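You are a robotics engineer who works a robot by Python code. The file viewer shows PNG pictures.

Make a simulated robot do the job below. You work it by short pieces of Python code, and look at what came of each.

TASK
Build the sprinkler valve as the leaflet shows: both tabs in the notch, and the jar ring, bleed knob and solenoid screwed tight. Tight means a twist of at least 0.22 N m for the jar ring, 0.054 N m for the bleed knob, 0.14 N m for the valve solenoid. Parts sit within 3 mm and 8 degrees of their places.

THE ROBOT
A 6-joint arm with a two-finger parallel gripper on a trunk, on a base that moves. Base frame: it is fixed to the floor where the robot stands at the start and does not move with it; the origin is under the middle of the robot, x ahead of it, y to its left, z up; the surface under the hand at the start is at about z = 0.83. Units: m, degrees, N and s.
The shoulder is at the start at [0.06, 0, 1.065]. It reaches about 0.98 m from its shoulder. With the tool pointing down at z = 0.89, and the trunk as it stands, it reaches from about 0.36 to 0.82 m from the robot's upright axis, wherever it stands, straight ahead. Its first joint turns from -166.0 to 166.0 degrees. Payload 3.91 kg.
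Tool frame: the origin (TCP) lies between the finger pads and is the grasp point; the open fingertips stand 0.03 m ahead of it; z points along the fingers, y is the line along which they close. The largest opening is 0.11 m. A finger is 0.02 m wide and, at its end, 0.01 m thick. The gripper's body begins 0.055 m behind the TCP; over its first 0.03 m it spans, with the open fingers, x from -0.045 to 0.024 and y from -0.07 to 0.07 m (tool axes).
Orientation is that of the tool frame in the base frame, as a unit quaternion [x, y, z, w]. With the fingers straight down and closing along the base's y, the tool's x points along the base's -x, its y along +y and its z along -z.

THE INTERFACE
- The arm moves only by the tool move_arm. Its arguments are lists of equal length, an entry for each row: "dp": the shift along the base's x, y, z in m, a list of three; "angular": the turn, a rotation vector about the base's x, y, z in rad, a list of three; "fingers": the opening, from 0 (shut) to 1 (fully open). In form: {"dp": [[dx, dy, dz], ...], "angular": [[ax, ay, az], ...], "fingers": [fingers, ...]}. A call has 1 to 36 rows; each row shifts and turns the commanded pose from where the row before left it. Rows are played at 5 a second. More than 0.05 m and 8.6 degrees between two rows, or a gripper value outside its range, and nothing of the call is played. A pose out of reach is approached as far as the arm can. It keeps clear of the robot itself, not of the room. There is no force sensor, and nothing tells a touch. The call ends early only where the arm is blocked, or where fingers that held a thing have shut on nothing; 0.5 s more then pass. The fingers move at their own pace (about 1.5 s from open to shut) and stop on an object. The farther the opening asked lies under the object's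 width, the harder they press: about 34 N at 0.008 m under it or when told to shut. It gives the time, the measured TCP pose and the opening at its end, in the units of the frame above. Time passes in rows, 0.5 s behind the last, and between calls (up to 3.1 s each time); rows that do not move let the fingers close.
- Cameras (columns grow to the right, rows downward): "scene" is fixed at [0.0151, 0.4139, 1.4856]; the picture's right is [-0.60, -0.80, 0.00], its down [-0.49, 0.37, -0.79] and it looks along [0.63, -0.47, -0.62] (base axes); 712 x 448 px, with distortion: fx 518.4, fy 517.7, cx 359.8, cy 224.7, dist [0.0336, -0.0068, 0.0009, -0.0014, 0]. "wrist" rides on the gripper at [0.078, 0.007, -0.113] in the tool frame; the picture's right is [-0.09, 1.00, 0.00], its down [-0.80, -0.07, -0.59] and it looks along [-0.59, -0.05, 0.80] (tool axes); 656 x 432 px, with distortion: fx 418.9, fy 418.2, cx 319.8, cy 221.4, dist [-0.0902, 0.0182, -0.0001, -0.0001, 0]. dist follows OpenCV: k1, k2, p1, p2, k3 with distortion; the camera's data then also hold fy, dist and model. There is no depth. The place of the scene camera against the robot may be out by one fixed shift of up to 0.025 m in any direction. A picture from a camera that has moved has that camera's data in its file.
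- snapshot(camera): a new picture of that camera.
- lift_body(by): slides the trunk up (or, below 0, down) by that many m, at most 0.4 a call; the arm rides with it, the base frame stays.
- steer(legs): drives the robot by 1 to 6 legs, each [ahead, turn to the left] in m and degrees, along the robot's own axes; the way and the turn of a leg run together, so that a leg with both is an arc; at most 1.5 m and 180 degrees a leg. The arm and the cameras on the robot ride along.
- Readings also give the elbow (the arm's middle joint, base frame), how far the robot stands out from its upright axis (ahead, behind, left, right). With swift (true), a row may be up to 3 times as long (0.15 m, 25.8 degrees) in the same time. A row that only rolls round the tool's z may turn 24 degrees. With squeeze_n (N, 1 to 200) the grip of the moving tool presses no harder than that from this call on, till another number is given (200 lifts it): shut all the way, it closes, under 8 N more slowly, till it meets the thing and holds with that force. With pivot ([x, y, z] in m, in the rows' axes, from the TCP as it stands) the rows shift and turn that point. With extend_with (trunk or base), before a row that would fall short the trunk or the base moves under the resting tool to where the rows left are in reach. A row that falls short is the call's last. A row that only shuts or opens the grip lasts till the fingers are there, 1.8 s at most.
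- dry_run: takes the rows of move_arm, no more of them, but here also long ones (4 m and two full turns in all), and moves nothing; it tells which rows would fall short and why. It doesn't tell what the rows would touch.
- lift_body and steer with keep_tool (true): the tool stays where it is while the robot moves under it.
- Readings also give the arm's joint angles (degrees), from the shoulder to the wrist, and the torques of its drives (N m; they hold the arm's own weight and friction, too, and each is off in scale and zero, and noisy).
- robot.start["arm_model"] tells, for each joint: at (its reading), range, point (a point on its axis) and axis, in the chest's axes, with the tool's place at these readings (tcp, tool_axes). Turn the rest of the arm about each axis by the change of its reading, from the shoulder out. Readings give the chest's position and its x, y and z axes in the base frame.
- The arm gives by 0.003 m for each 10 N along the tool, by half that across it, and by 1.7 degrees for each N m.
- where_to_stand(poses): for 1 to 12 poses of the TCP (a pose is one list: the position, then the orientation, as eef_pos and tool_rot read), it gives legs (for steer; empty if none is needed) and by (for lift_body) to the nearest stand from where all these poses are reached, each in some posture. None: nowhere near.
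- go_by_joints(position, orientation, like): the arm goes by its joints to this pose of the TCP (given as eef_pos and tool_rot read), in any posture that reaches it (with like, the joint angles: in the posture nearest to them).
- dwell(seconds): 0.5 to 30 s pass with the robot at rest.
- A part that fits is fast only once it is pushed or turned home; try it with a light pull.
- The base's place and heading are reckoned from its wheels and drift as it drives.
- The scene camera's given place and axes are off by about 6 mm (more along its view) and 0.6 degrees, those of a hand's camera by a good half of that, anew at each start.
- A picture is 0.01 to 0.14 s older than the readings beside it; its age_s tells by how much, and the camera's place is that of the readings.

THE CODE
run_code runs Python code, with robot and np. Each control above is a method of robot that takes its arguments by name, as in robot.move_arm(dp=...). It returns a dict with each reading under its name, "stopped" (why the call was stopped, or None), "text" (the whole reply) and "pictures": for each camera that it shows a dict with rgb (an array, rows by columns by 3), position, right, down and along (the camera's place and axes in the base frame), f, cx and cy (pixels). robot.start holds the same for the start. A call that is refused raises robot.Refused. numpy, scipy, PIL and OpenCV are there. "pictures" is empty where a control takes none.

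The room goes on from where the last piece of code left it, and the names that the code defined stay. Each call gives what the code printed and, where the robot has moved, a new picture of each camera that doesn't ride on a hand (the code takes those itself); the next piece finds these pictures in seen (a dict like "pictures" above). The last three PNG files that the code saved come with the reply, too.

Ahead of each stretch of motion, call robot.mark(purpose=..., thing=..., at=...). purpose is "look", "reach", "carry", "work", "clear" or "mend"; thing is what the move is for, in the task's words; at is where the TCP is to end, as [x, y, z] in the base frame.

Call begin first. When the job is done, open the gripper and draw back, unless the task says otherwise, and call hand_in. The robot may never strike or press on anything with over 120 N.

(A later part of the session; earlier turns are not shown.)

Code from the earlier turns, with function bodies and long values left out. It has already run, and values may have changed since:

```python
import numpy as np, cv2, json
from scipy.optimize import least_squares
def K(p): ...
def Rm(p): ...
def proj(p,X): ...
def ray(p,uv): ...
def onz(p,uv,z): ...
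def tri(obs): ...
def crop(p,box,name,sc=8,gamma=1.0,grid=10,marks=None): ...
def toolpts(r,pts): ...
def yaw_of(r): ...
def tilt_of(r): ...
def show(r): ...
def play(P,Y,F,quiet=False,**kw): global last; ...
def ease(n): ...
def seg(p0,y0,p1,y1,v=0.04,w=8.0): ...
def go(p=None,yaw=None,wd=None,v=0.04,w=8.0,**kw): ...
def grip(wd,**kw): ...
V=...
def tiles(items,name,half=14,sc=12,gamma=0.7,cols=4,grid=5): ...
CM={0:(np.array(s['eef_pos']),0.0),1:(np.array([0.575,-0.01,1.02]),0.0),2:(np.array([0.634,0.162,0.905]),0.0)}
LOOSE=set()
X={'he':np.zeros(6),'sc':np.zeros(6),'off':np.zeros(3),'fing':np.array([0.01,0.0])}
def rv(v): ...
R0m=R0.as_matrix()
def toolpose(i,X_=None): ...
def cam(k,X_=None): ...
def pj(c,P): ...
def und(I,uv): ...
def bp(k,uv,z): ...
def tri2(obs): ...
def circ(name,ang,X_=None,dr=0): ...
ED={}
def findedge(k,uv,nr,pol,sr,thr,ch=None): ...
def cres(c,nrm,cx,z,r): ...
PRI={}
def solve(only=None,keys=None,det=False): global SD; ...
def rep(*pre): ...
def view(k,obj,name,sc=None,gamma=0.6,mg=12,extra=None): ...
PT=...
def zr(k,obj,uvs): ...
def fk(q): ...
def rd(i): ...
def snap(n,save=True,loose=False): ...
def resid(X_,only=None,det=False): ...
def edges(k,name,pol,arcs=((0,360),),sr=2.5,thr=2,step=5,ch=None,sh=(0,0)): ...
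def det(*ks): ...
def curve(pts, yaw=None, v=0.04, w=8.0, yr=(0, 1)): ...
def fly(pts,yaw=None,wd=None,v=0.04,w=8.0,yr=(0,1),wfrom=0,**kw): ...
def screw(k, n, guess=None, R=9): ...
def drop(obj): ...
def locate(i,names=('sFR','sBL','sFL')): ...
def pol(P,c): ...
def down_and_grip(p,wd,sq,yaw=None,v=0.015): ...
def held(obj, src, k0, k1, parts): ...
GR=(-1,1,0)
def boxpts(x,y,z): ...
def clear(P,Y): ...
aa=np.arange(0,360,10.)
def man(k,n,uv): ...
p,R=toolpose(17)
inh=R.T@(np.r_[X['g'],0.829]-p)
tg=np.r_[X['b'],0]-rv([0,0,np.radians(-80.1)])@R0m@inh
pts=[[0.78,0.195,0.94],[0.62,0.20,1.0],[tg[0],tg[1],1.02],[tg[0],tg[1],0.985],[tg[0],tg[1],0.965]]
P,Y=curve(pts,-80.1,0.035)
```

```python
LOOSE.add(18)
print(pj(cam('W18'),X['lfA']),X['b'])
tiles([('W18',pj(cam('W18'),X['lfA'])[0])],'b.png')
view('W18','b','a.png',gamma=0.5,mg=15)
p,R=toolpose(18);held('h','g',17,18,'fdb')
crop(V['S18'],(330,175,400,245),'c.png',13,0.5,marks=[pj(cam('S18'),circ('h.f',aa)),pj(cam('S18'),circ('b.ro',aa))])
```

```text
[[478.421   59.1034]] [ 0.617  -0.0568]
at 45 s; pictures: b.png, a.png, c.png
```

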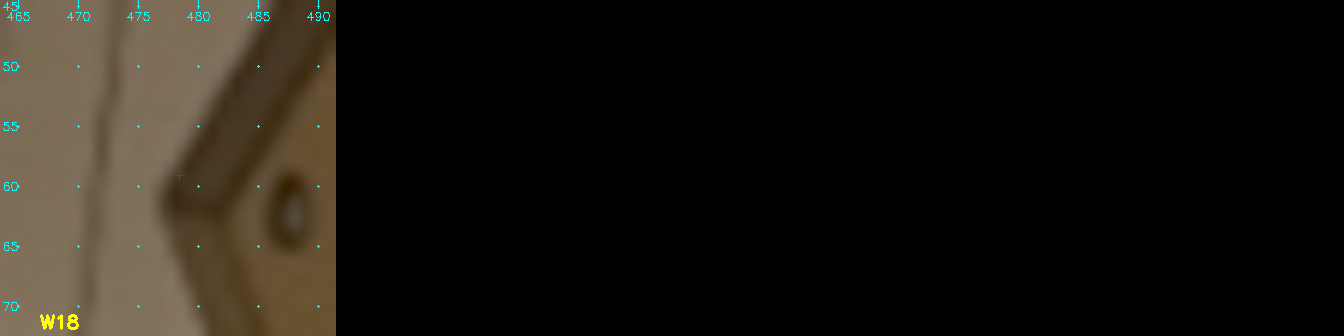

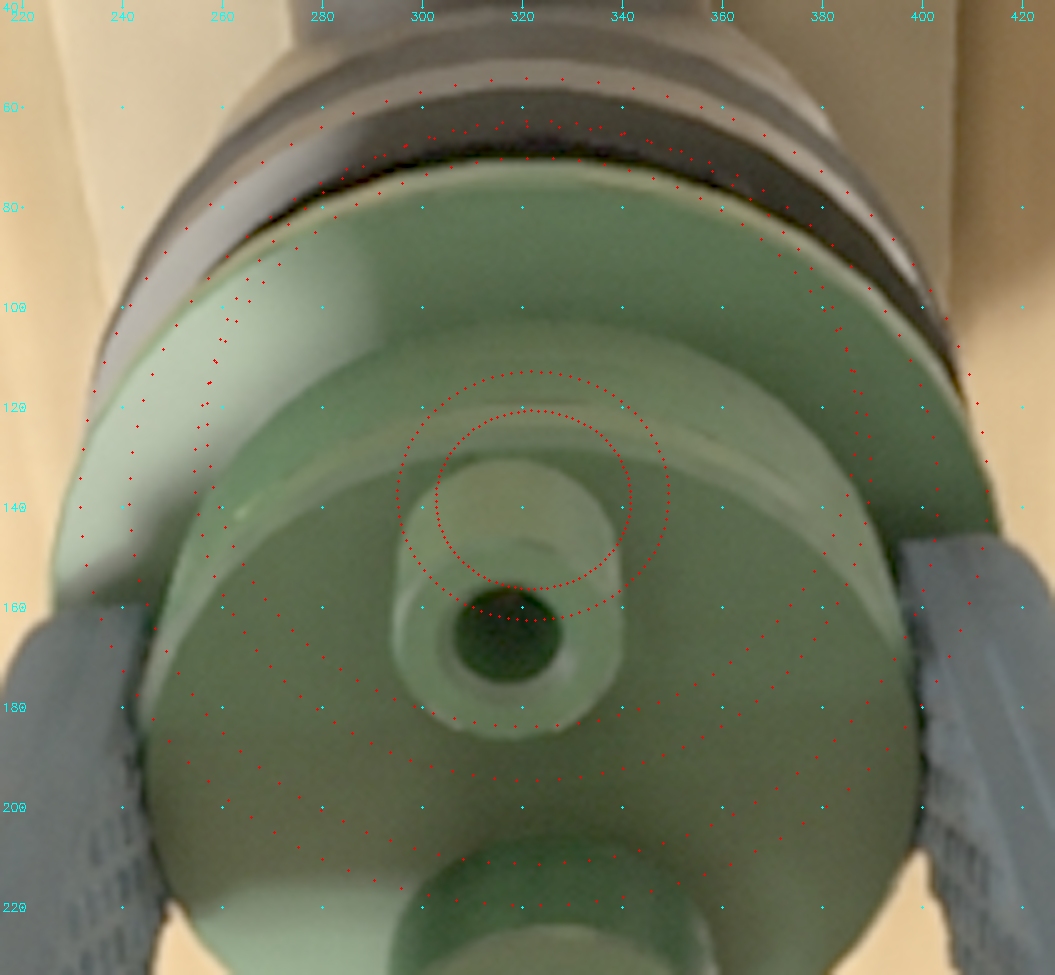

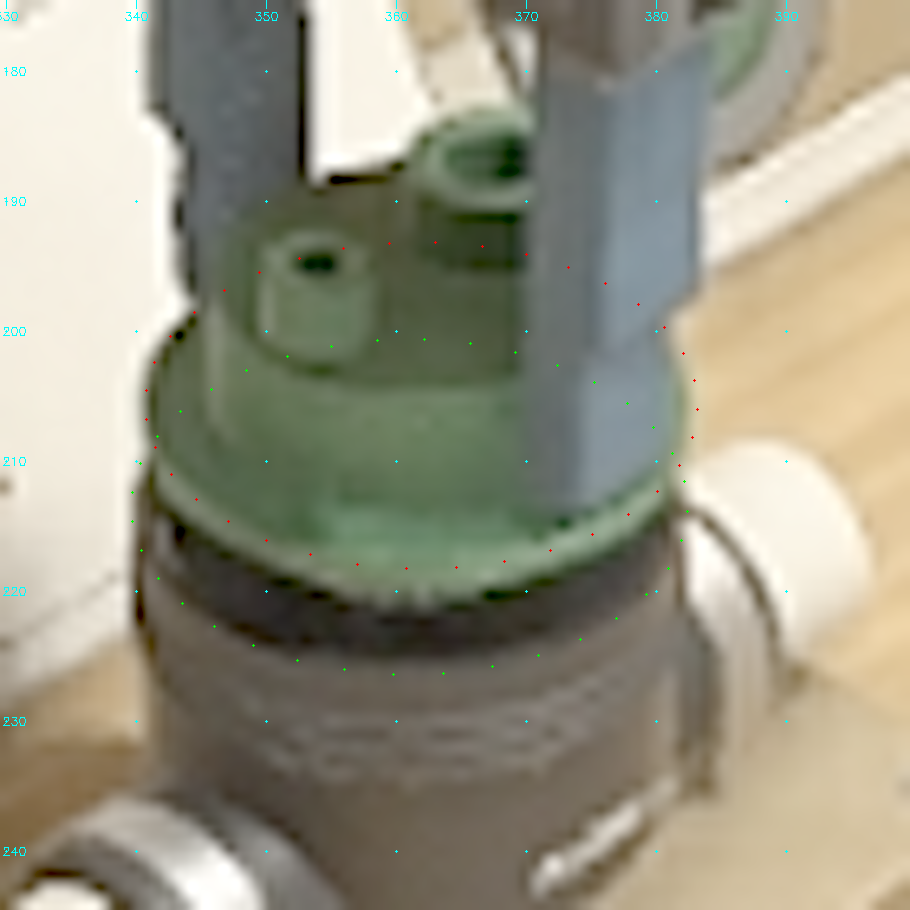

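```python
PT['lfA']['W18']=(476.8,61.3)
for it in range(2):
    edges('W18','b.ro',1,arcs=((40,118),),sr=3,thr=1,step=3);edges('W18','b.ri',1,arcs=((95,140),),sr=2.5,thr=1,step=3,sh=(0,2) if it==0 else (0,0))
    edges('W12','b.ro',1,arcs=((-40,25),),sr=1.5)
    solve(keys=['e18','b.ro','lfA'])
print(solve());det('W18');rep('b','e18','he')
p,R=toolpose(17);inh=R.T@(np.r_[X['g'],0.829]-p)
p,R=toolpose(18);c=p+R@inh;print('offset',(c[:2]-X['b'])*1e3,c,inh)
```

```text
326.32868000514685
('lfA', 'W18') [ 0.08 -0.21]
('b.ro', 'W18') [26.    0.05  0.27]
('b.ri', 'W18') [15.    0.41  0.74]
he [ 4.86 -1.12 -0.87  0.72  7.98 -0.3 ] +- [0.32 0.21 0.43 1.22 1.11 0.82]
b [616.86 -56.78] +- [0.3  0.24]
b.so [905.99  12.25] +- [0.48 0.06]
b.si [906.36   8.77] +- [0.47 0.03]
b.ro [914.1   39.49] +- [0.47 0.09]
b.ri [912.88  35.32] +- [0.47 0.07]
b.li [905.14  30.6 ] +- [0.56 0.17]
b.fl [894.63  30.75] +- [0.64 0.25]
e18 [ 0.38 -1.43  0.01  3.29  0.31  0.44] +- [0.3  0.3  0.48 1.42 1.39 1.42]
offset [ 0.5024 -1.1847] [ 0.6174 -0.058   0.9231] [ 0.0002 -0.      0.0419]
at 45 s; pictures: none, as the robot has not moved
```

```python
t=np.array([0.6167,-0.0563,0])
play([t+[0,0,z] for z in(0.962,0.958,0.954,0.951,0.9485)],[-80.1]*5,[0]*5)
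snap(19,loose=True)
tiles([('W19',pj(cam('W19'),X['lfA'])[0])],'b.png')
held('h','g',17,19,'fdb');print(X['h'],X['h.f'])
crop(V['S19'],(330,175,400,245),'c.png',13,0.5,marks=[pj(cam('S19'),circ('h.f',aa)),pj(cam('S19'),circ('b.ro',aa))])
```

```text
t 46.4 pos [0.6161, -0.0573, 0.9531] err mm [-0.6 -1.   4.6] yaw -80.18 (cmd -80.10) tilt [-0.01  0.16] w 0.0568 stopped None
   q [6.0, 34.4, 0.0, 96.9, 0.2, 48.8, 74.0] tau [0.48, -14.95, 0.78, -4.52, -0.56, 0.12, 0.03]
view 19 pose-cmd mm [ 0.5 -1.4  3.4] deg [ 0.16  0.04 -0.06] chest z 1.0637
[ 0.617  -0.0574] [0.9177 0.0388]
at 46 s; pictures: scene, w.png, b.png, c.png
```

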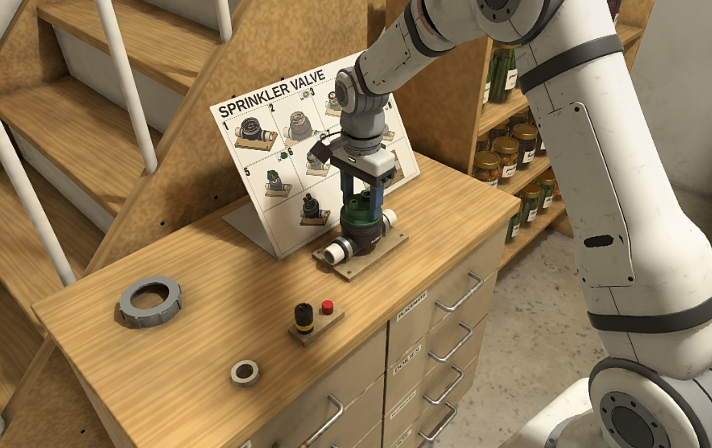

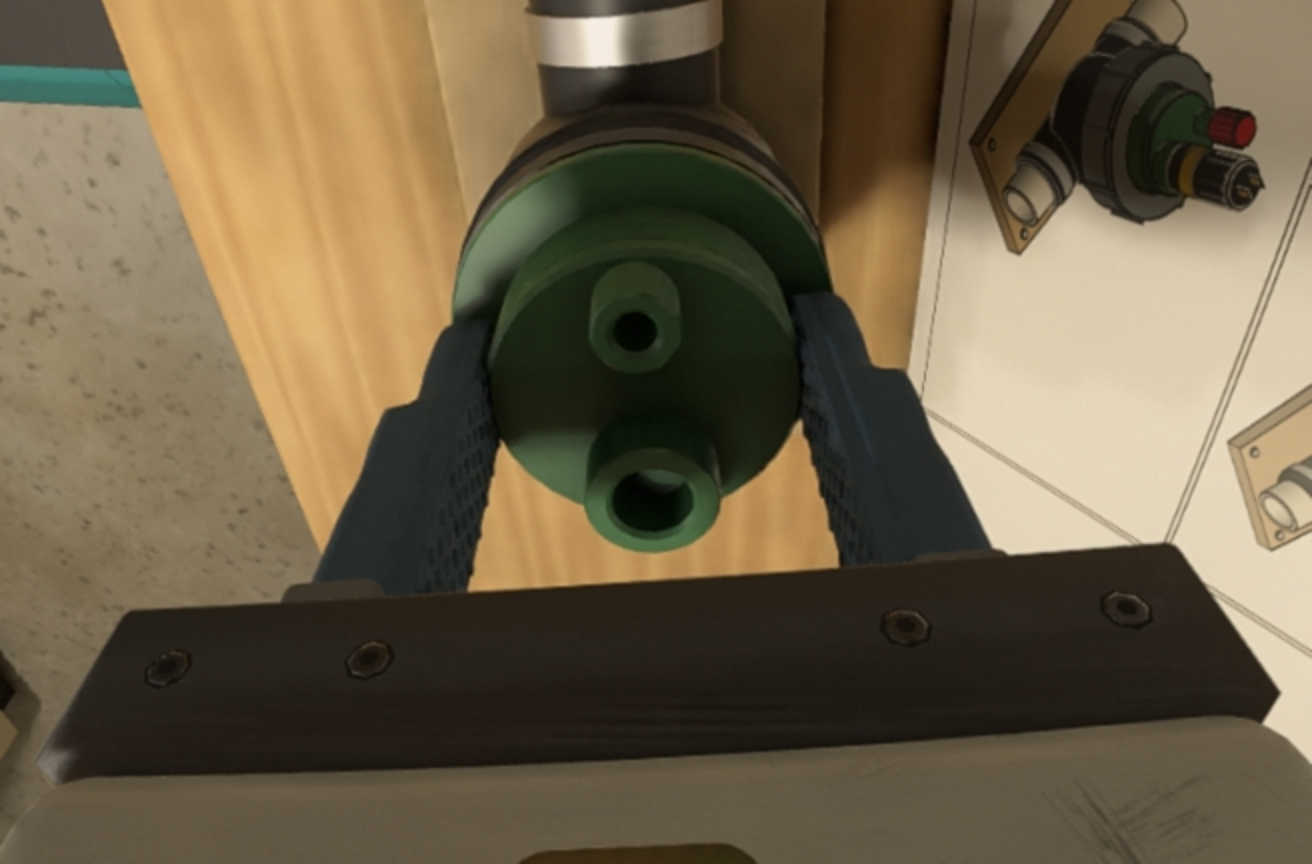

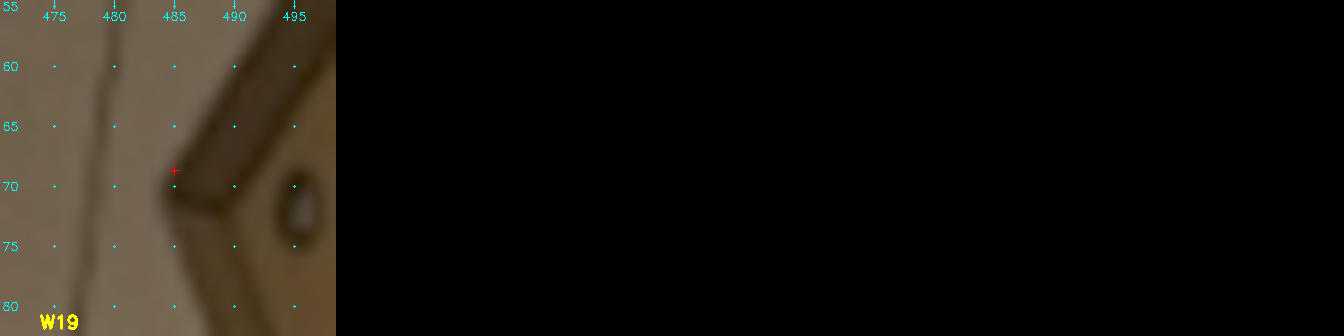

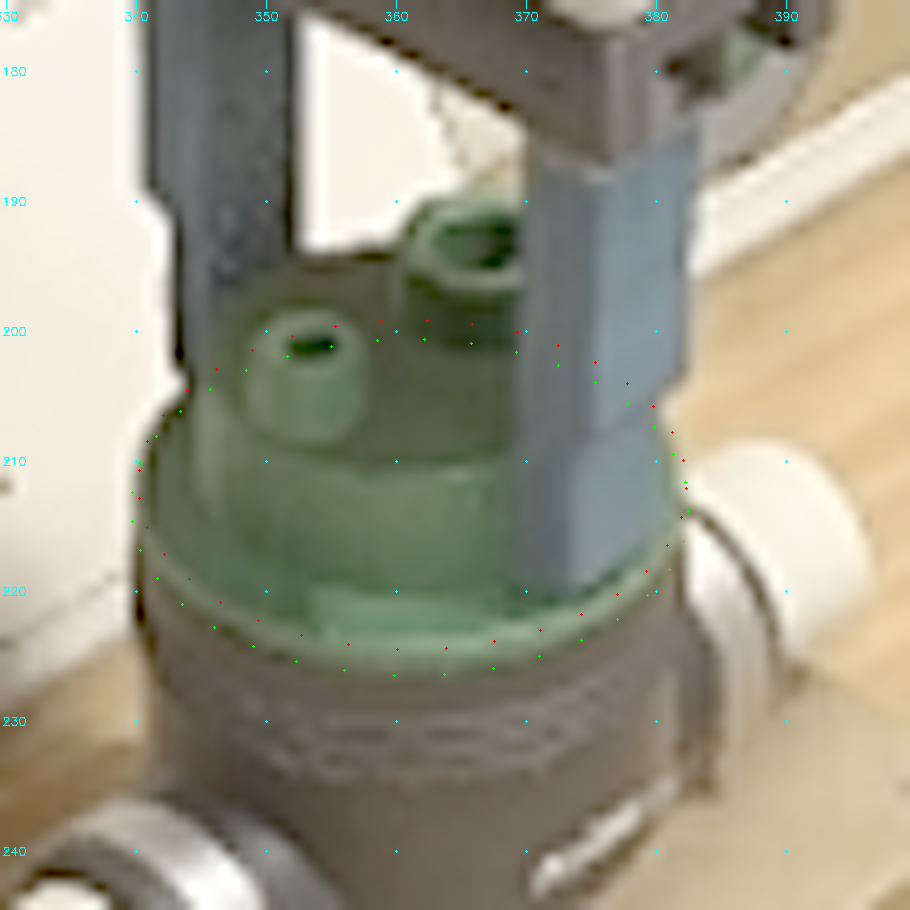

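```python
drop('h')
X['j']=np.array([0.708,0.3169]);X['j.o']=np.array([0.855,.046]);X['j.i']=np.array([.855,.03]);X['j.b']=np.array([.829,.046])
PRI['j.b']=(np.array([.829,.046]),np.array([.0005,.002]))
for it in range(3):
    edges('S19','j.o',1,arcs=((-100,60),),ch=(1,0,-1),sr=2);edges('S19','j.i',-1,arcs=((80,230),),ch=(1,0,-1),sr=2);edges('S19','j.b',1,arcs=((130,220),),sr=2)
    if it==0:
        man('W2','j.i',[(557,268),(570,240),(600,218),(640,210)]);man('W2','j.o',[(538,243),(560,216),(600,192),(630,184)])
    else:
        edges('W2','j.i',-1,arcs=((160,270),),ch=(1,0,-1),sr=2,thr=1);edges('W2','j.o',-1,arcs=((170,260),),sr=2,thr=1)
    solve(only=['j'])
rep('j')
ribs=pol(bp('S19',[(119.8,308.5),(135.5,317.3),(159.5,313.5),(177.3,298.7),(178.5,283.5),(162.5,275.8),(121.5,293.5)],X['j.o'][0]),X['j']);print(ribs)
print(pol(bp('W2',[(567,209),(638,180)],X['j.o'][0]),X['j']))
view('S19','j','a.png');view('W2','j','b.png')
```

```text
j [709.41 316.98] +- [0.2  0.16]
j.o [854.32  47.24] +- [0.22 0.13]
j.i [854.02  30.56] +- [0.35 0.25]
j.b [828.97  48.13] +- [0.48 0.5 ]
[[  48.    91.2]
 [  48.9  136. ]
 [  50.2  179.1]
 [  49.6 -136.4]
 [  49.3  -93. ]
 [  47.2  -46.7]
 [  47.5   48.2]]
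[[  49.8 -134.2]
 [  49.2 -175.6]]
at 46 s; pictures: a.png, b.png
```

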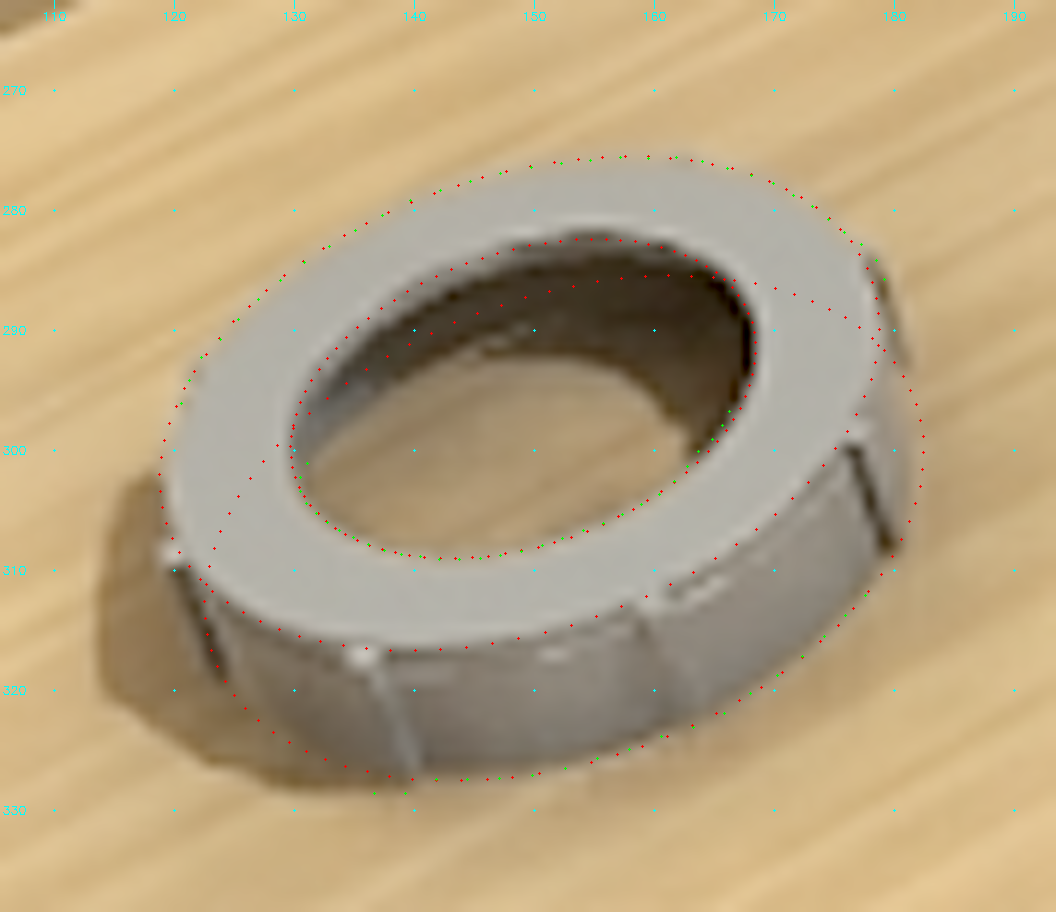

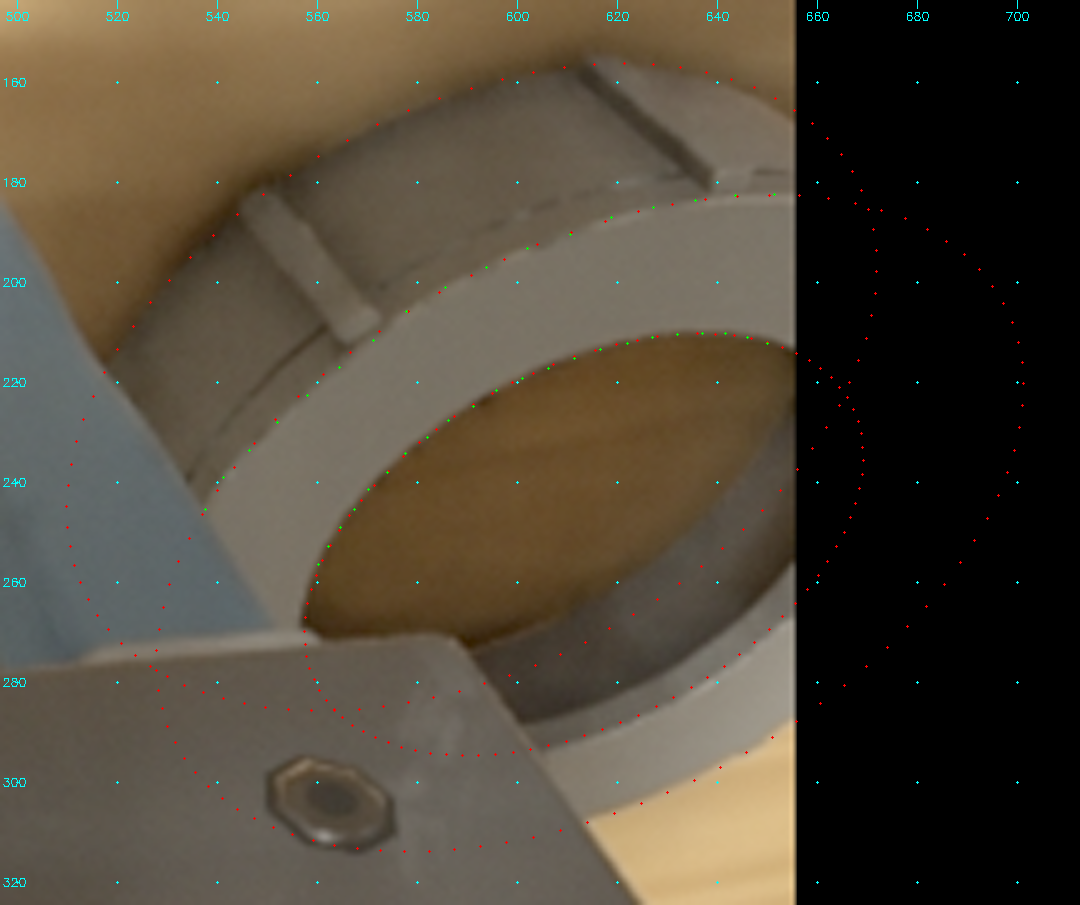

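```python
robot.mark(purpose="clear",thing="green bonnet",at=[0.6167,-0.0563,0.952])
t=np.array([0.6167,-0.0566,0.9512])
play([t,t],[-80.1]*2,[0,0.075/.11])
snap(20,save=False)
pts=[[0.617,-0.056,1.03],[0.62,0.17,1.02],[0.7094,0.317,0.97],[0.7094,0.317,0.90]]
P,Y=curve(pts,22.5,0.04,8.5,yr=(0.02,0.97));print(len(P),clear(P,Y),P[:5])
assert clear(P,Y)>0.02
robot.mark(purpose="reach",thing="jar ring",at=[0.7094,0.317,0.864])
play(P,Y,[1]*len(P))
snap(21)
view('W21','j','a.png',mg=25);crop(V['S21'],(330,175,400,245),'c.png',11,0.5)
```

```text
t 47.3 pos [0.6164, -0.0572, 0.9524] err mm [-0.3 -0.6  1.2] yaw -80.18 (cmd -80.10) tilt [-0.09  0.07] w 0.0747 stopped None
   q [6.0, 34.4, 0.0, 97.0, 0.2, 48.7, 74.0] tau [-0.33, -19.25, 0.36, -6.97, 0.01, 0.11, -0.03]
view 20 pose-cmd mm [ 0.1 -1.2  0.2] deg [ 0.12  0.08 -0.06] chest z 1.0635
16 0.07222929338559793 [[ 0.6167 -0.0564  0.9575]
 [ 0.6168 -0.053   0.9761]
 [ 0.6172 -0.0365  1.0024]
 [ 0.6177 -0.0033  1.0198]
 [ 0.6182  0.0341  1.0251]]
t 51.0 pos [0.7092, 0.318, 0.9014] err mm [-0.2  1.   1.4] yaw 22.60 (cmd 22.50) tilt [-0.09 -0.13] w 0.1098 stopped None
   q [-26.1, 61.7, 0.0, 52.2, -0.1, 66.4, 3.5] tau [-0.51, -26.15, 0.4, -7.48, -0.03, -0.03, 0.09]
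view 21 pose-cmd mm [0.6 1.  0.1] deg [-0.17  0.16  0.12] chest z 1.0636
at 51 s; pictures: scene, w.png, a.png, c.png
```

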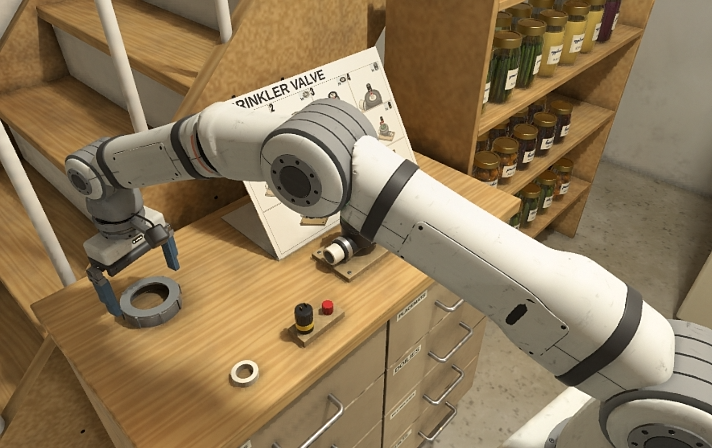

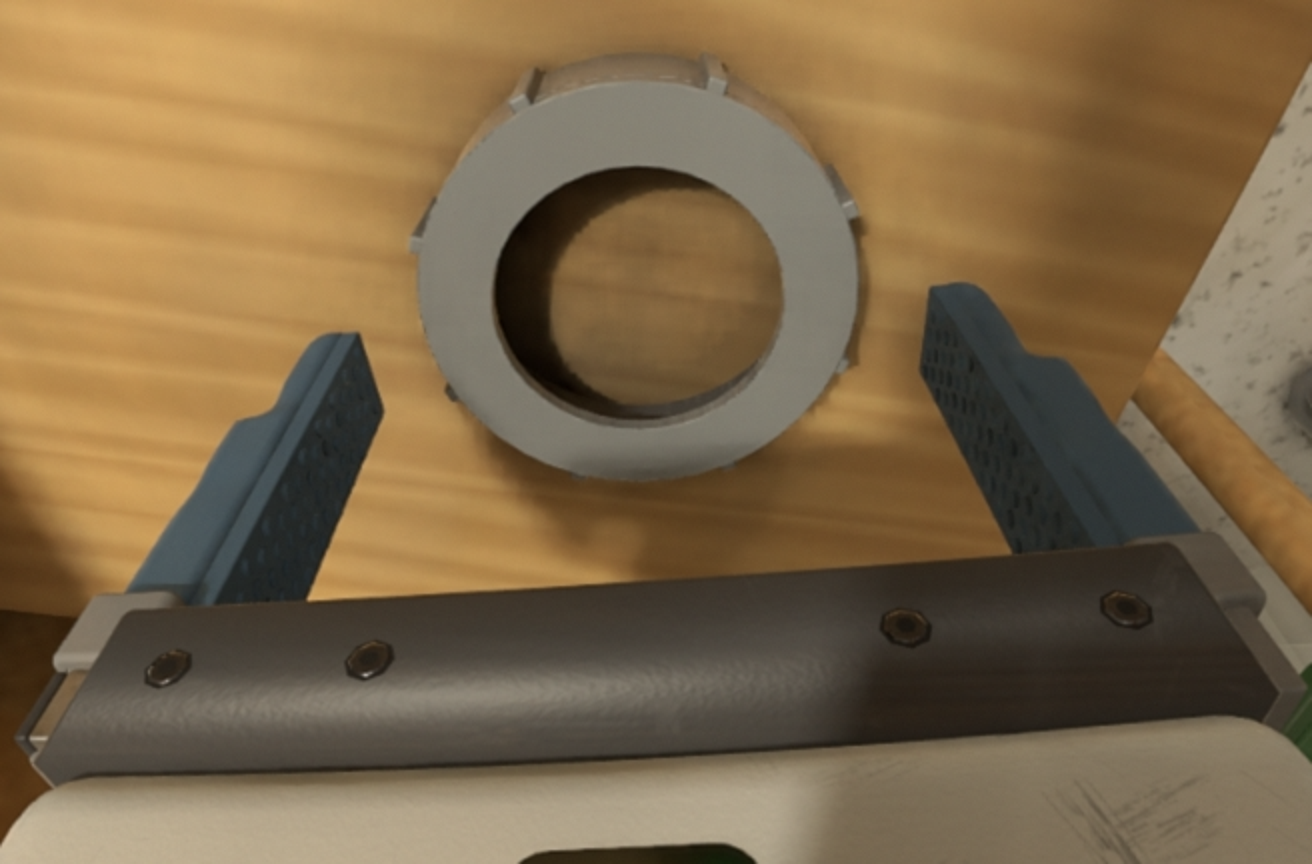

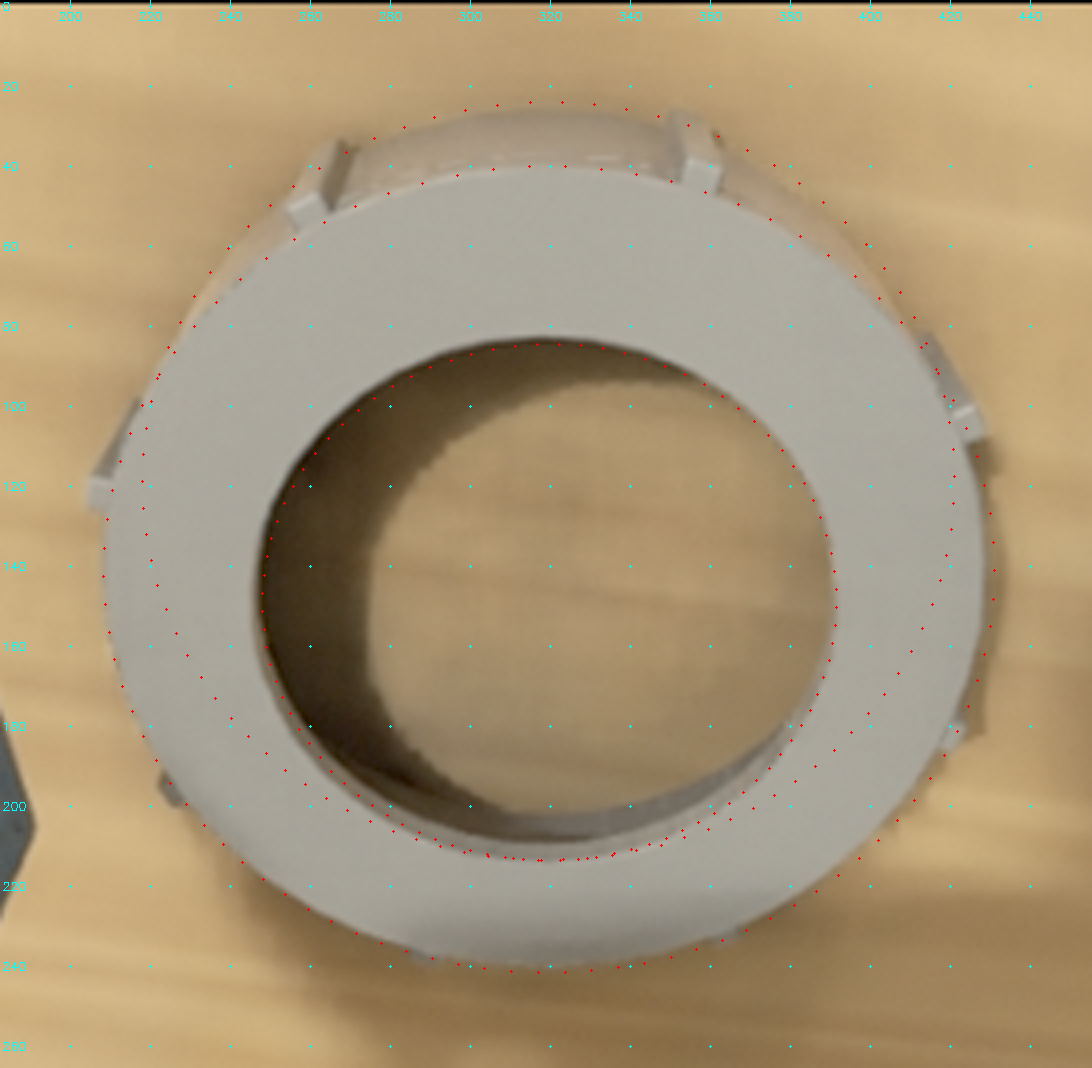

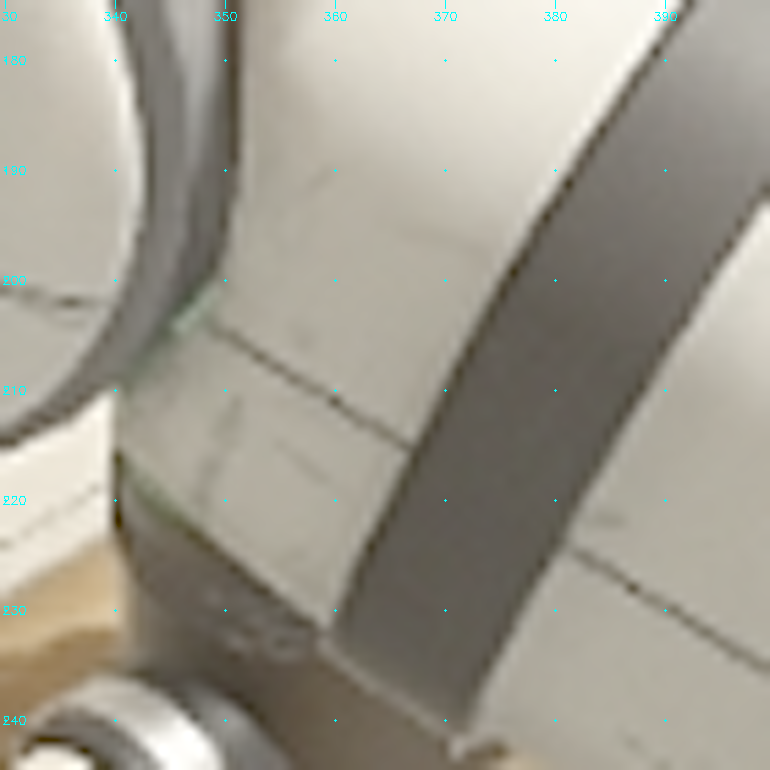

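```python
for it in range(2):
    edges('W21','j.o',1,arcs=((-80,-52),(-38,-8),(8,38),(52,82),(98,128)),ch=(1,0,-1),sr=3,step=3);edges('W21','j.i',-1,arcs=((100,270),),ch=(1,0,-1),sr=3)
    solve(keys=['j','j.o','j.i','j.b','e21'])
rep('j','e21');det('W21')
g=X['j']-X['e21'][:2]*0.7
down_and_grip([g[0],g[1],0.864],0.11,34)
snap(22)
view('W22','j','a.png',mg=25)
```

```text
j [709.37 316.84] +- [0.19 0.14]
j.o [854.18  47.02] +- [0.19 0.09]
j.i [854.4   30.81] +- [0.2 0.1]
j.b [828.97  48.1 ] +- [0.48 0.5 ]
e21 [ 0.4   1.02  0.56 -0.6   1.13  1.01] +- [0.17 0.14 0.3  1.02 1.02 1.06]
('j.o', 'W21') [50.   -0.05  0.21]
('j.i', 'W21') [25.   -0.04  0.48]
t 53.2 pos [0.7099, 0.3148, 0.8647] err mm [ 0.8 -1.3  0.7] yaw 22.60 (cmd 22.50) tilt [-0.11 -0.02] w 0.0916 stopped None
   q [-25.9, 63.9, 0.0, 53.5, 0.1, 62.6, 3.3] tau [-0.89, -24.96, 0.45, -7.19, -0.02, 0.01, 0.01]
view 22 pose-cmd mm [ 0.7 -0.6 -0. ] deg [0.03 0.07 0.07] chest z 1.0636
at 53 s; pictures: scene, w.png, a.png
```

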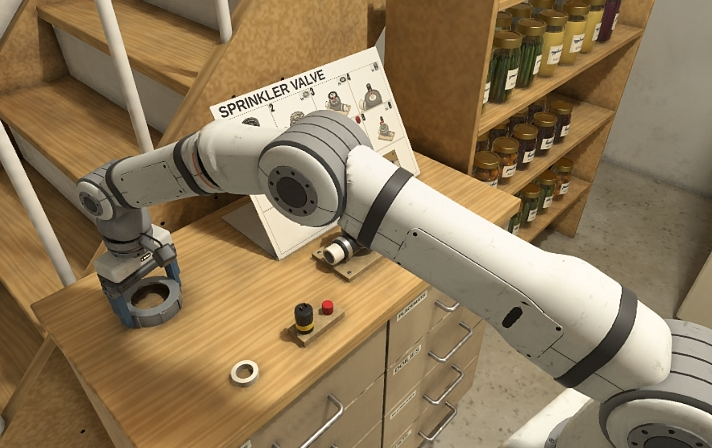

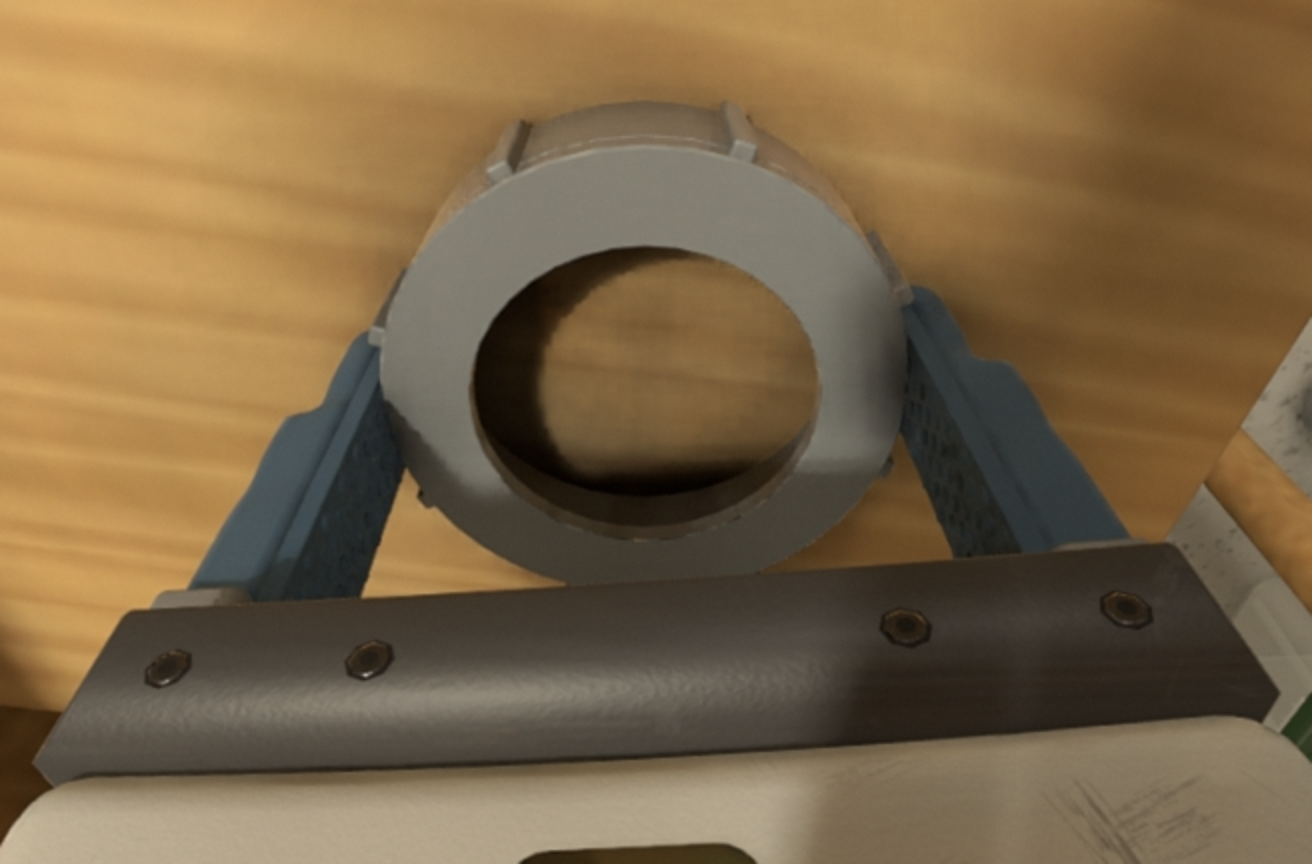

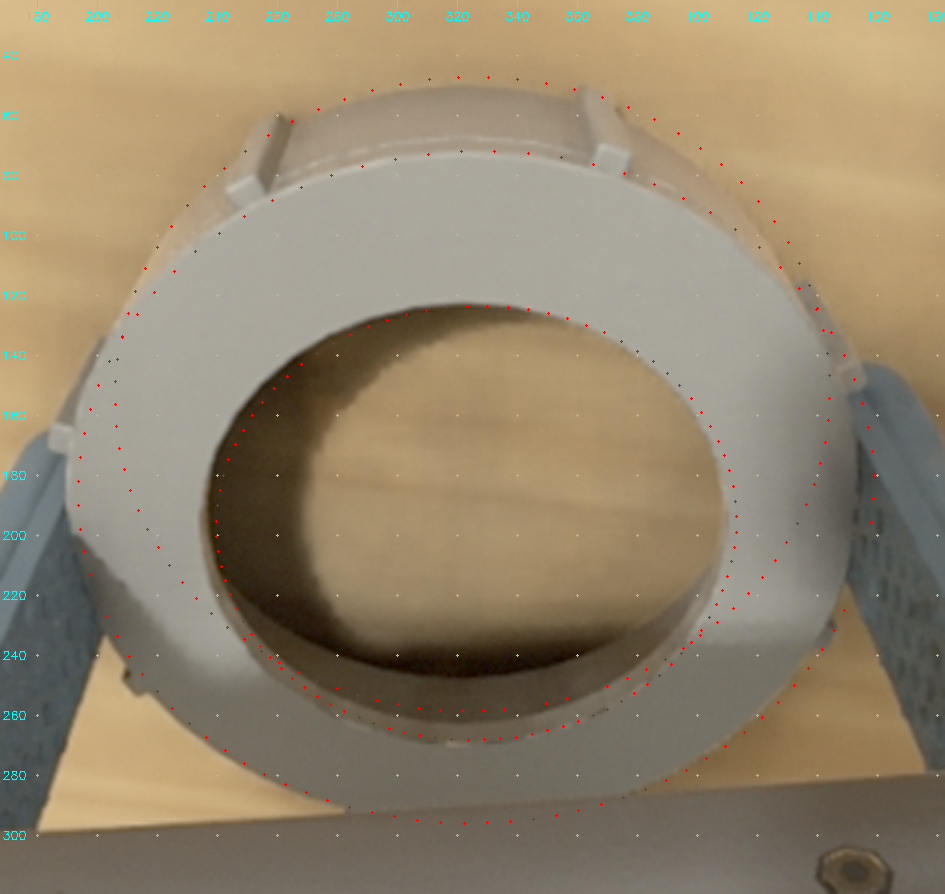

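```python
held('h','j',22,22,'oi')
def fit_ring(i,keys=('h',)):
    y=CM[i][1];k='W%d'%i
    for it in range(2):
        edges(k,'h.i',-1,arcs=((y+95,y+265),),sr=4 if it==0 else 2,ch=(0,0,1));solve(keys=list(keys))
fit_ring(22);p,R=toolpose(22);inh=R.T@(np.r_[X['h'],X['h.o'][0]]-p);print(inh);det('W22')
Y0=157.5
tg=np.r_[X['b'],0]-rv([0,0,np.radians(Y0)])@R0m@inh
pts=[[0.709,0.316,0.95],[0.62,0.17,1.01],[tg[0],tg[1],1.03],[tg[0],tg[1],0.995],[tg[0],tg[1],0.962]]
P,Y=curve(pts,Y0,0.035,8.5,yr=(0.01,0.97));print(len(P),clear(P,Y),P[-8:])
assert clear(P,Y)>0.02
robot.mark(purpose="carry",thing="jar ring",at=[tg[0],tg[1],0.94])
play(P,Y,[0]*len(P))
snap(23)
```

```text
[-0.0002  0.0014  0.0098]
20 0.0708530109790704 [[ 0.6188  0.0584  1.0199]
 [ 0.6185  0.0279  1.0223]
 [ 0.6181 -0.0027  1.0236]
 [ 0.6178 -0.0333  1.0226]
 [ 0.6175 -0.0556  1.008 ]
 [ 0.6175 -0.0556  0.9824]
 [ 0.6175 -0.0556  0.9671]
 [ 0.6175 -0.0556  0.962 ]]
t 57.7 pos [0.6174, -0.0549, 0.9634] err mm [-0.1  0.7  1.4] yaw 157.63 (cmd 157.50) tilt [ 0.11 -0.02] w 0.0916 stopped None
   q [5.6, 33.4, 0.0, 96.6, -0.1, 49.9, -163.1] tau [-0.89, -19.47, 0.48, -6.78, -0.04, -0.02, 0.08]
view 23 pose-cmd mm [0.1 0.6 0.7] deg [-0.05 -0.11  0.09] chest z 1.0636
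at 58 s; pictures: scene, w.png
```

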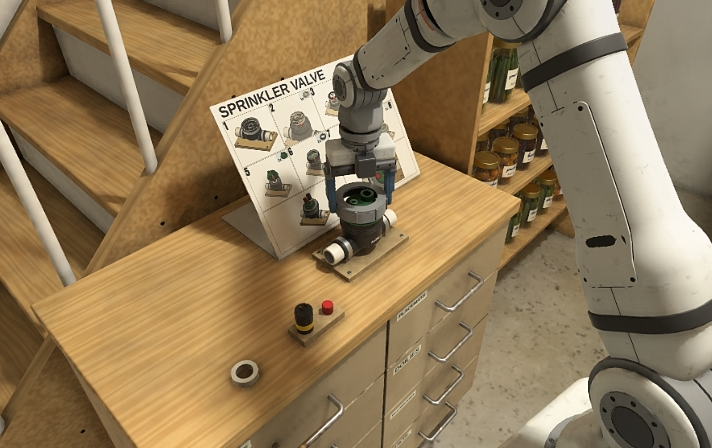

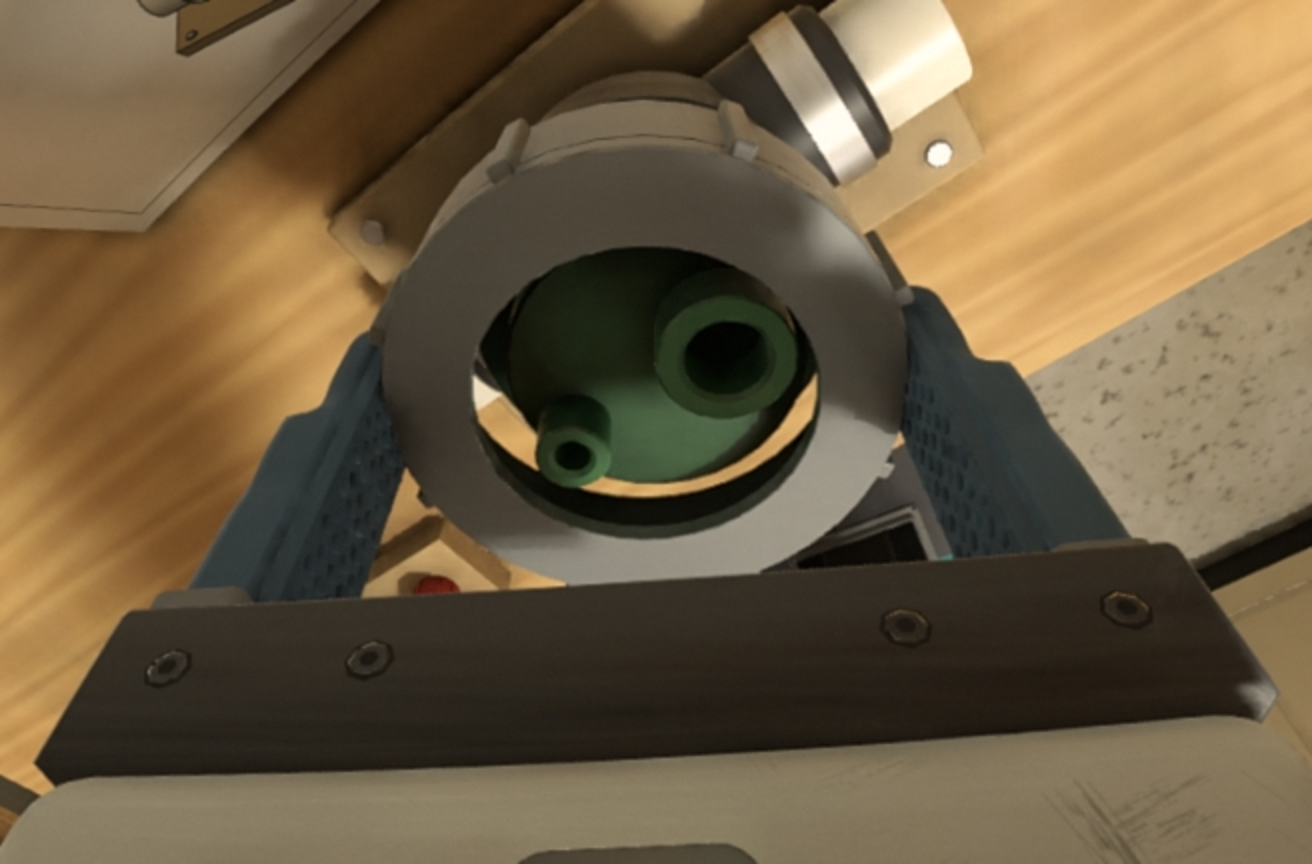

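```python
locate(23);print(pj(cam('W23'),X['lfA']))
drop('h');LOOSE.add(20)
PT['lfA']['W19']=(483.9,70.9)
solve(keys=['e23','e19'])
u=np.array([np.cos(np.radians(-80.1)),np.sin(np.radians(-80.1))]);dz=0.9177-X['g.f'][0]
X['pb']=X['b']+0.0148*u;X['ps']=X['b']-0.0201*u
X['pb.o']=X['gb.o']+[dz,0];X['pb.i']=X['gb.i']+[dz,0];X['ps.i']=X['gs.i']+[dz,0]
p,R=toolpose(23);X['h']=(p+R@[0,0,.0098])[:2];X['h.i']=np.array([p[2]-.0096,.0308]);X['h.o']=np.array([p[2]-.0098,.047])
PRI['h.i']=(X['h.i'].copy(),np.array([.0004,.0002]));PRI['h.o']=(X['h.o'].copy(),np.array([.0004,.0002]))
for it in range(2):
    for k in('W19','W23'):
        edges(k,'pb.i',1,sr=3 if it==0 else 2,thr=0.7,ch=(0,1,0));edges(k,'ps.i',1,sr=3 if it==0 else 2,thr=0.7,ch=(0,1,0))
    edges('W19','pb.o',-1,arcs=((-150,-10),),ch=GR,sr=2.5,thr=1)
    edges('W23','h.i',1,arcs=((-90,45),),sr=3);edges('W23','h.o',1,arcs=((92,125),),sr=3,ch=(1,0,-1),step=3)
    solve(keys=['pb','ps','pb.i','pb.o','ps.i','h','h.i','h.o','e19','e23'])
for k in('h.p','h.f','h.d','h.b'): X.pop(k,None)
print(solve());rep('b','pb','ps','h','he','e23','e19');det('W23','W19')
print('ring-body',(X['h']-X['b'])*1e3,pol(X['pb'],X['b']),pol(X['ps'],X['b']),pol(X['pb'],X['ps']))
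p,R=toolpose(23);print('in hand',R.T@(np.r_[X['h'],X['h.i'][0]]-p))
view('W23','h','a.png',extra=np.vstack([circ(n,aa) for n in('pb.o','pb.i','ps.i')]))
```

```text
[[196.246  -26.0385]]
637.4058165874277
he [ 4.66 -1.49 -0.86  2.09  9.36  1.11] +- [0.25 0.18 0.29 1.06 0.91 0.73]
b [616.48 -56.95] +- [0.25 0.21]
b.so [905.95  12.23] +- [0.39 0.06]
b.si [906.32   8.76] +- [0.38 0.03]
b.ro [914.04  39.41] +- [0.38 0.09]
b.ri [912.83  35.25] +- [0.38 0.06]
b.li [905.11  30.51] +- [0.48 0.17]
b.fl [894.58  30.67] +- [0.57 0.25]
h [617.96 -53.52] +- [0.39 0.32]
h.o [951.49  47.  ] +- [0.29 0.17]
e19 [ 0.21 -0.35  4.09  2.98  1.21 -1.35] +- [0.31 0.34 0.39 1.4  1.37 1.39]
h.i [951.33  31.13] +- [0.34 0.14]
e23 [ 0.81  1.63 -0.11 -0.43 -1.29 -2.59] +- [0.32 0.3  0.29 1.   1.01 0.97]
pb [619.2  -71.26] +- [0.3  0.28]
ps [613.24 -36.85] +- [0.29 0.27]
pb.o [951.31  12.33] +- [0.5  0.18]
pb.i [950.92   7.47] +- [0.45 0.04]
ps.i [951.02   3.47] +- [0.43 0.03]
('sFR', 'W23') [1.38 0.18]
('sFL', 'W23') [-4.18 -0.32]
('sBL', 'W23') [1.64 0.2 ]
('lfA', 'W19') [-0.02 -0.26]
('pb.i', 'W19') [59.   -0.2   0.12]
('ps.i', 'W19') [72.    0.    0.17]
('pb.i', 'W23') [43.    0.28  0.84]
('ps.i', 'W23') [49.   -0.03  0.68]
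('pb.o', 'W19') [28.   -0.    0.07]
('h.i', 'W23') [27.    0.03  0.45]
('h.o', 'W23') [11.    0.03  0.16]
ring-body [1.4786 3.4294] [[ 14.6 -79.2]] [[20.4 99.1]] [[ 34.9 -80.2]]
in hand [-0.0005 -0.0002  0.0106]
at 58 s; pictures: b.png, a.png
```

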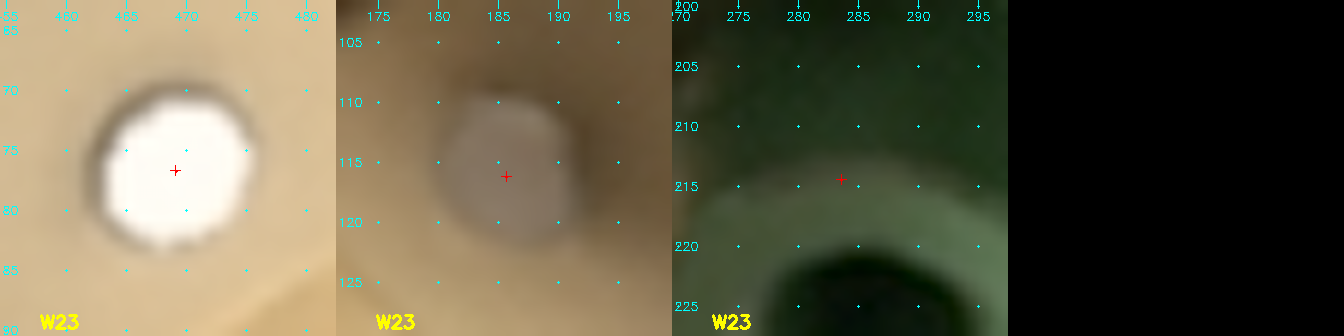

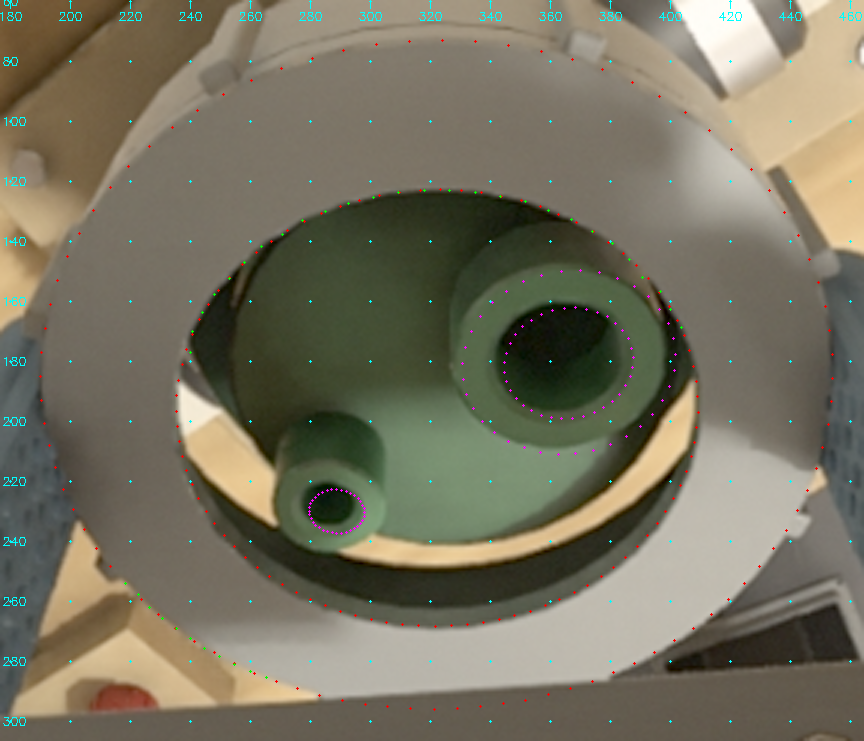

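```python
PT['sFL'].pop('W23')
for n in('pb.i','ps.i'): ED.pop(('W23',n))
solve()
for it in range(2):
    edges('W23','pb.i',1,sr=2,thr=0.7,ch=(0,1,0));edges('W23','ps.i',1,sr=2,thr=0.7,ch=(0,1,0))
    print(solve())
rep('b','pb','ps','h','he','e23','e19');det('W23','W19')
print('ring-body',(X['h']-X['b'])*1e3,pol(X['pb'],X['b']),pol(X['ps'],X['b']),pol(X['pb'],X['ps']))
p,R=toolpose(23);print('in hand',R.T@(np.r_[X['h'],X['h.i'][0]]-p))
view('W23','h','a.png',extra=np.vstack([circ(n,aa) for n in('pb.o','pb.i','ps.i')]))
# thread band on the body
for k,uvs in(('W5',[(320,62),(320,55),(320,47.5)]),('S2',[(360,225.5),(360,229),(360,234.5)])):
    for uv in uvs:
        print(k,uv,[(r,round(float(least_squares(lambda z:np.linalg.norm(bp(k,uv,z[0])[:2]-X['b'])-r,[0.93]).x[0]),4)) for r in(.0393,.040,.041)])
```

```text
392.730418257163
392.7304182570996
he [ 4.77 -1.13 -0.82  1.12  7.81 -0.05] +- [0.25 0.2  0.29 1.09 0.98 0.74]
b [616.77 -56.88] +- [0.25 0.21]
b.so [905.78  12.24] +- [0.39 0.06]
b.si [906.15   8.77] +- [0.38 0.03]
b.ro [913.9   39.46] +- [0.38 0.09]
b.ri [912.67  35.31] +- [0.38 0.06]
b.li [904.92  30.59] +- [0.48 0.17]
b.fl [894.4   30.74] +- [0.57 0.25]
h [617.33 -54.73] +- [0.4  0.34]
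h.o [951.56  47.03] +- [0.29 0.17]
e19 [ 0.62 -0.64  3.12  3.56  0.68 -0.52] +- [0.38 0.35 0.5  1.45 1.4  1.46]
h.i [951.3   31.13] +- [0.34 0.14]
e23 [ 0.22  0.54 -0.15 -0.47 -1.27  0.41] +- [0.34 0.31 0.3  1.01 1.02 1.01]
pb [  92307.77 -791037.63] +- [2211.95 2321.33]
ps [  67881.07 -803653.36] +- [2943.63 2695.9 ]
pb.o [-938692.81  100079.28] +- [1597.52 1363.42]
pb.i [-941955.05   60097.99] +- [1187.51  327.56]
ps.i [-1478415.6     44142.16] +- [1472.88  389.9 ]
('sFR', 'W23') [-0.09  0.11]
('sBL', 'W23') [-0.02 -0.2 ]
('lfA', 'W19') [ 0.08 -0.18]
('pb.i', 'W19') [59.   -0.01  0.11]
('ps.i', 'W19') [72.   -0.02  0.15]
('pb.o', 'W19') [28.   -0.01  0.07]
('h.i', 'W23') [27.    0.05  0.44]
('h.o', 'W23') [11.    0.03  0.16]
ring-body [0.5558 2.1489] [[796277.5    -83.4]] [[806406.7    -85.2]] [[27492.2    27.3]]
in hand [-0.0005 -0.0001  0.0105]
W5 (320, 62) [(0.0393, 0.9169), (0.04, 0.9194), (0.041, 0.923)]
W5 (320, 55) [(0.0393, 0.9069), (0.04, 0.9096), (0.041, 0.9135)]
W5 (320, 47.5) [(0.0393, 0.895), (0.04, 0.8979), (0.041, 0.9021)]
S2 (360, 225.5) [(0.0393, 0.9159), (0.04, 0.9164), (0.041, 0.9172)]
S2 (360, 229) [(0.0393, 0.9079), (0.04, 0.9084), (0.041, 0.9092)]
S2 (360, 234.5) [(0.0393, 0.8951), (0.04, 0.8957), (0.041, 0.8965)]
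at 58 s; pictures: a.png
```

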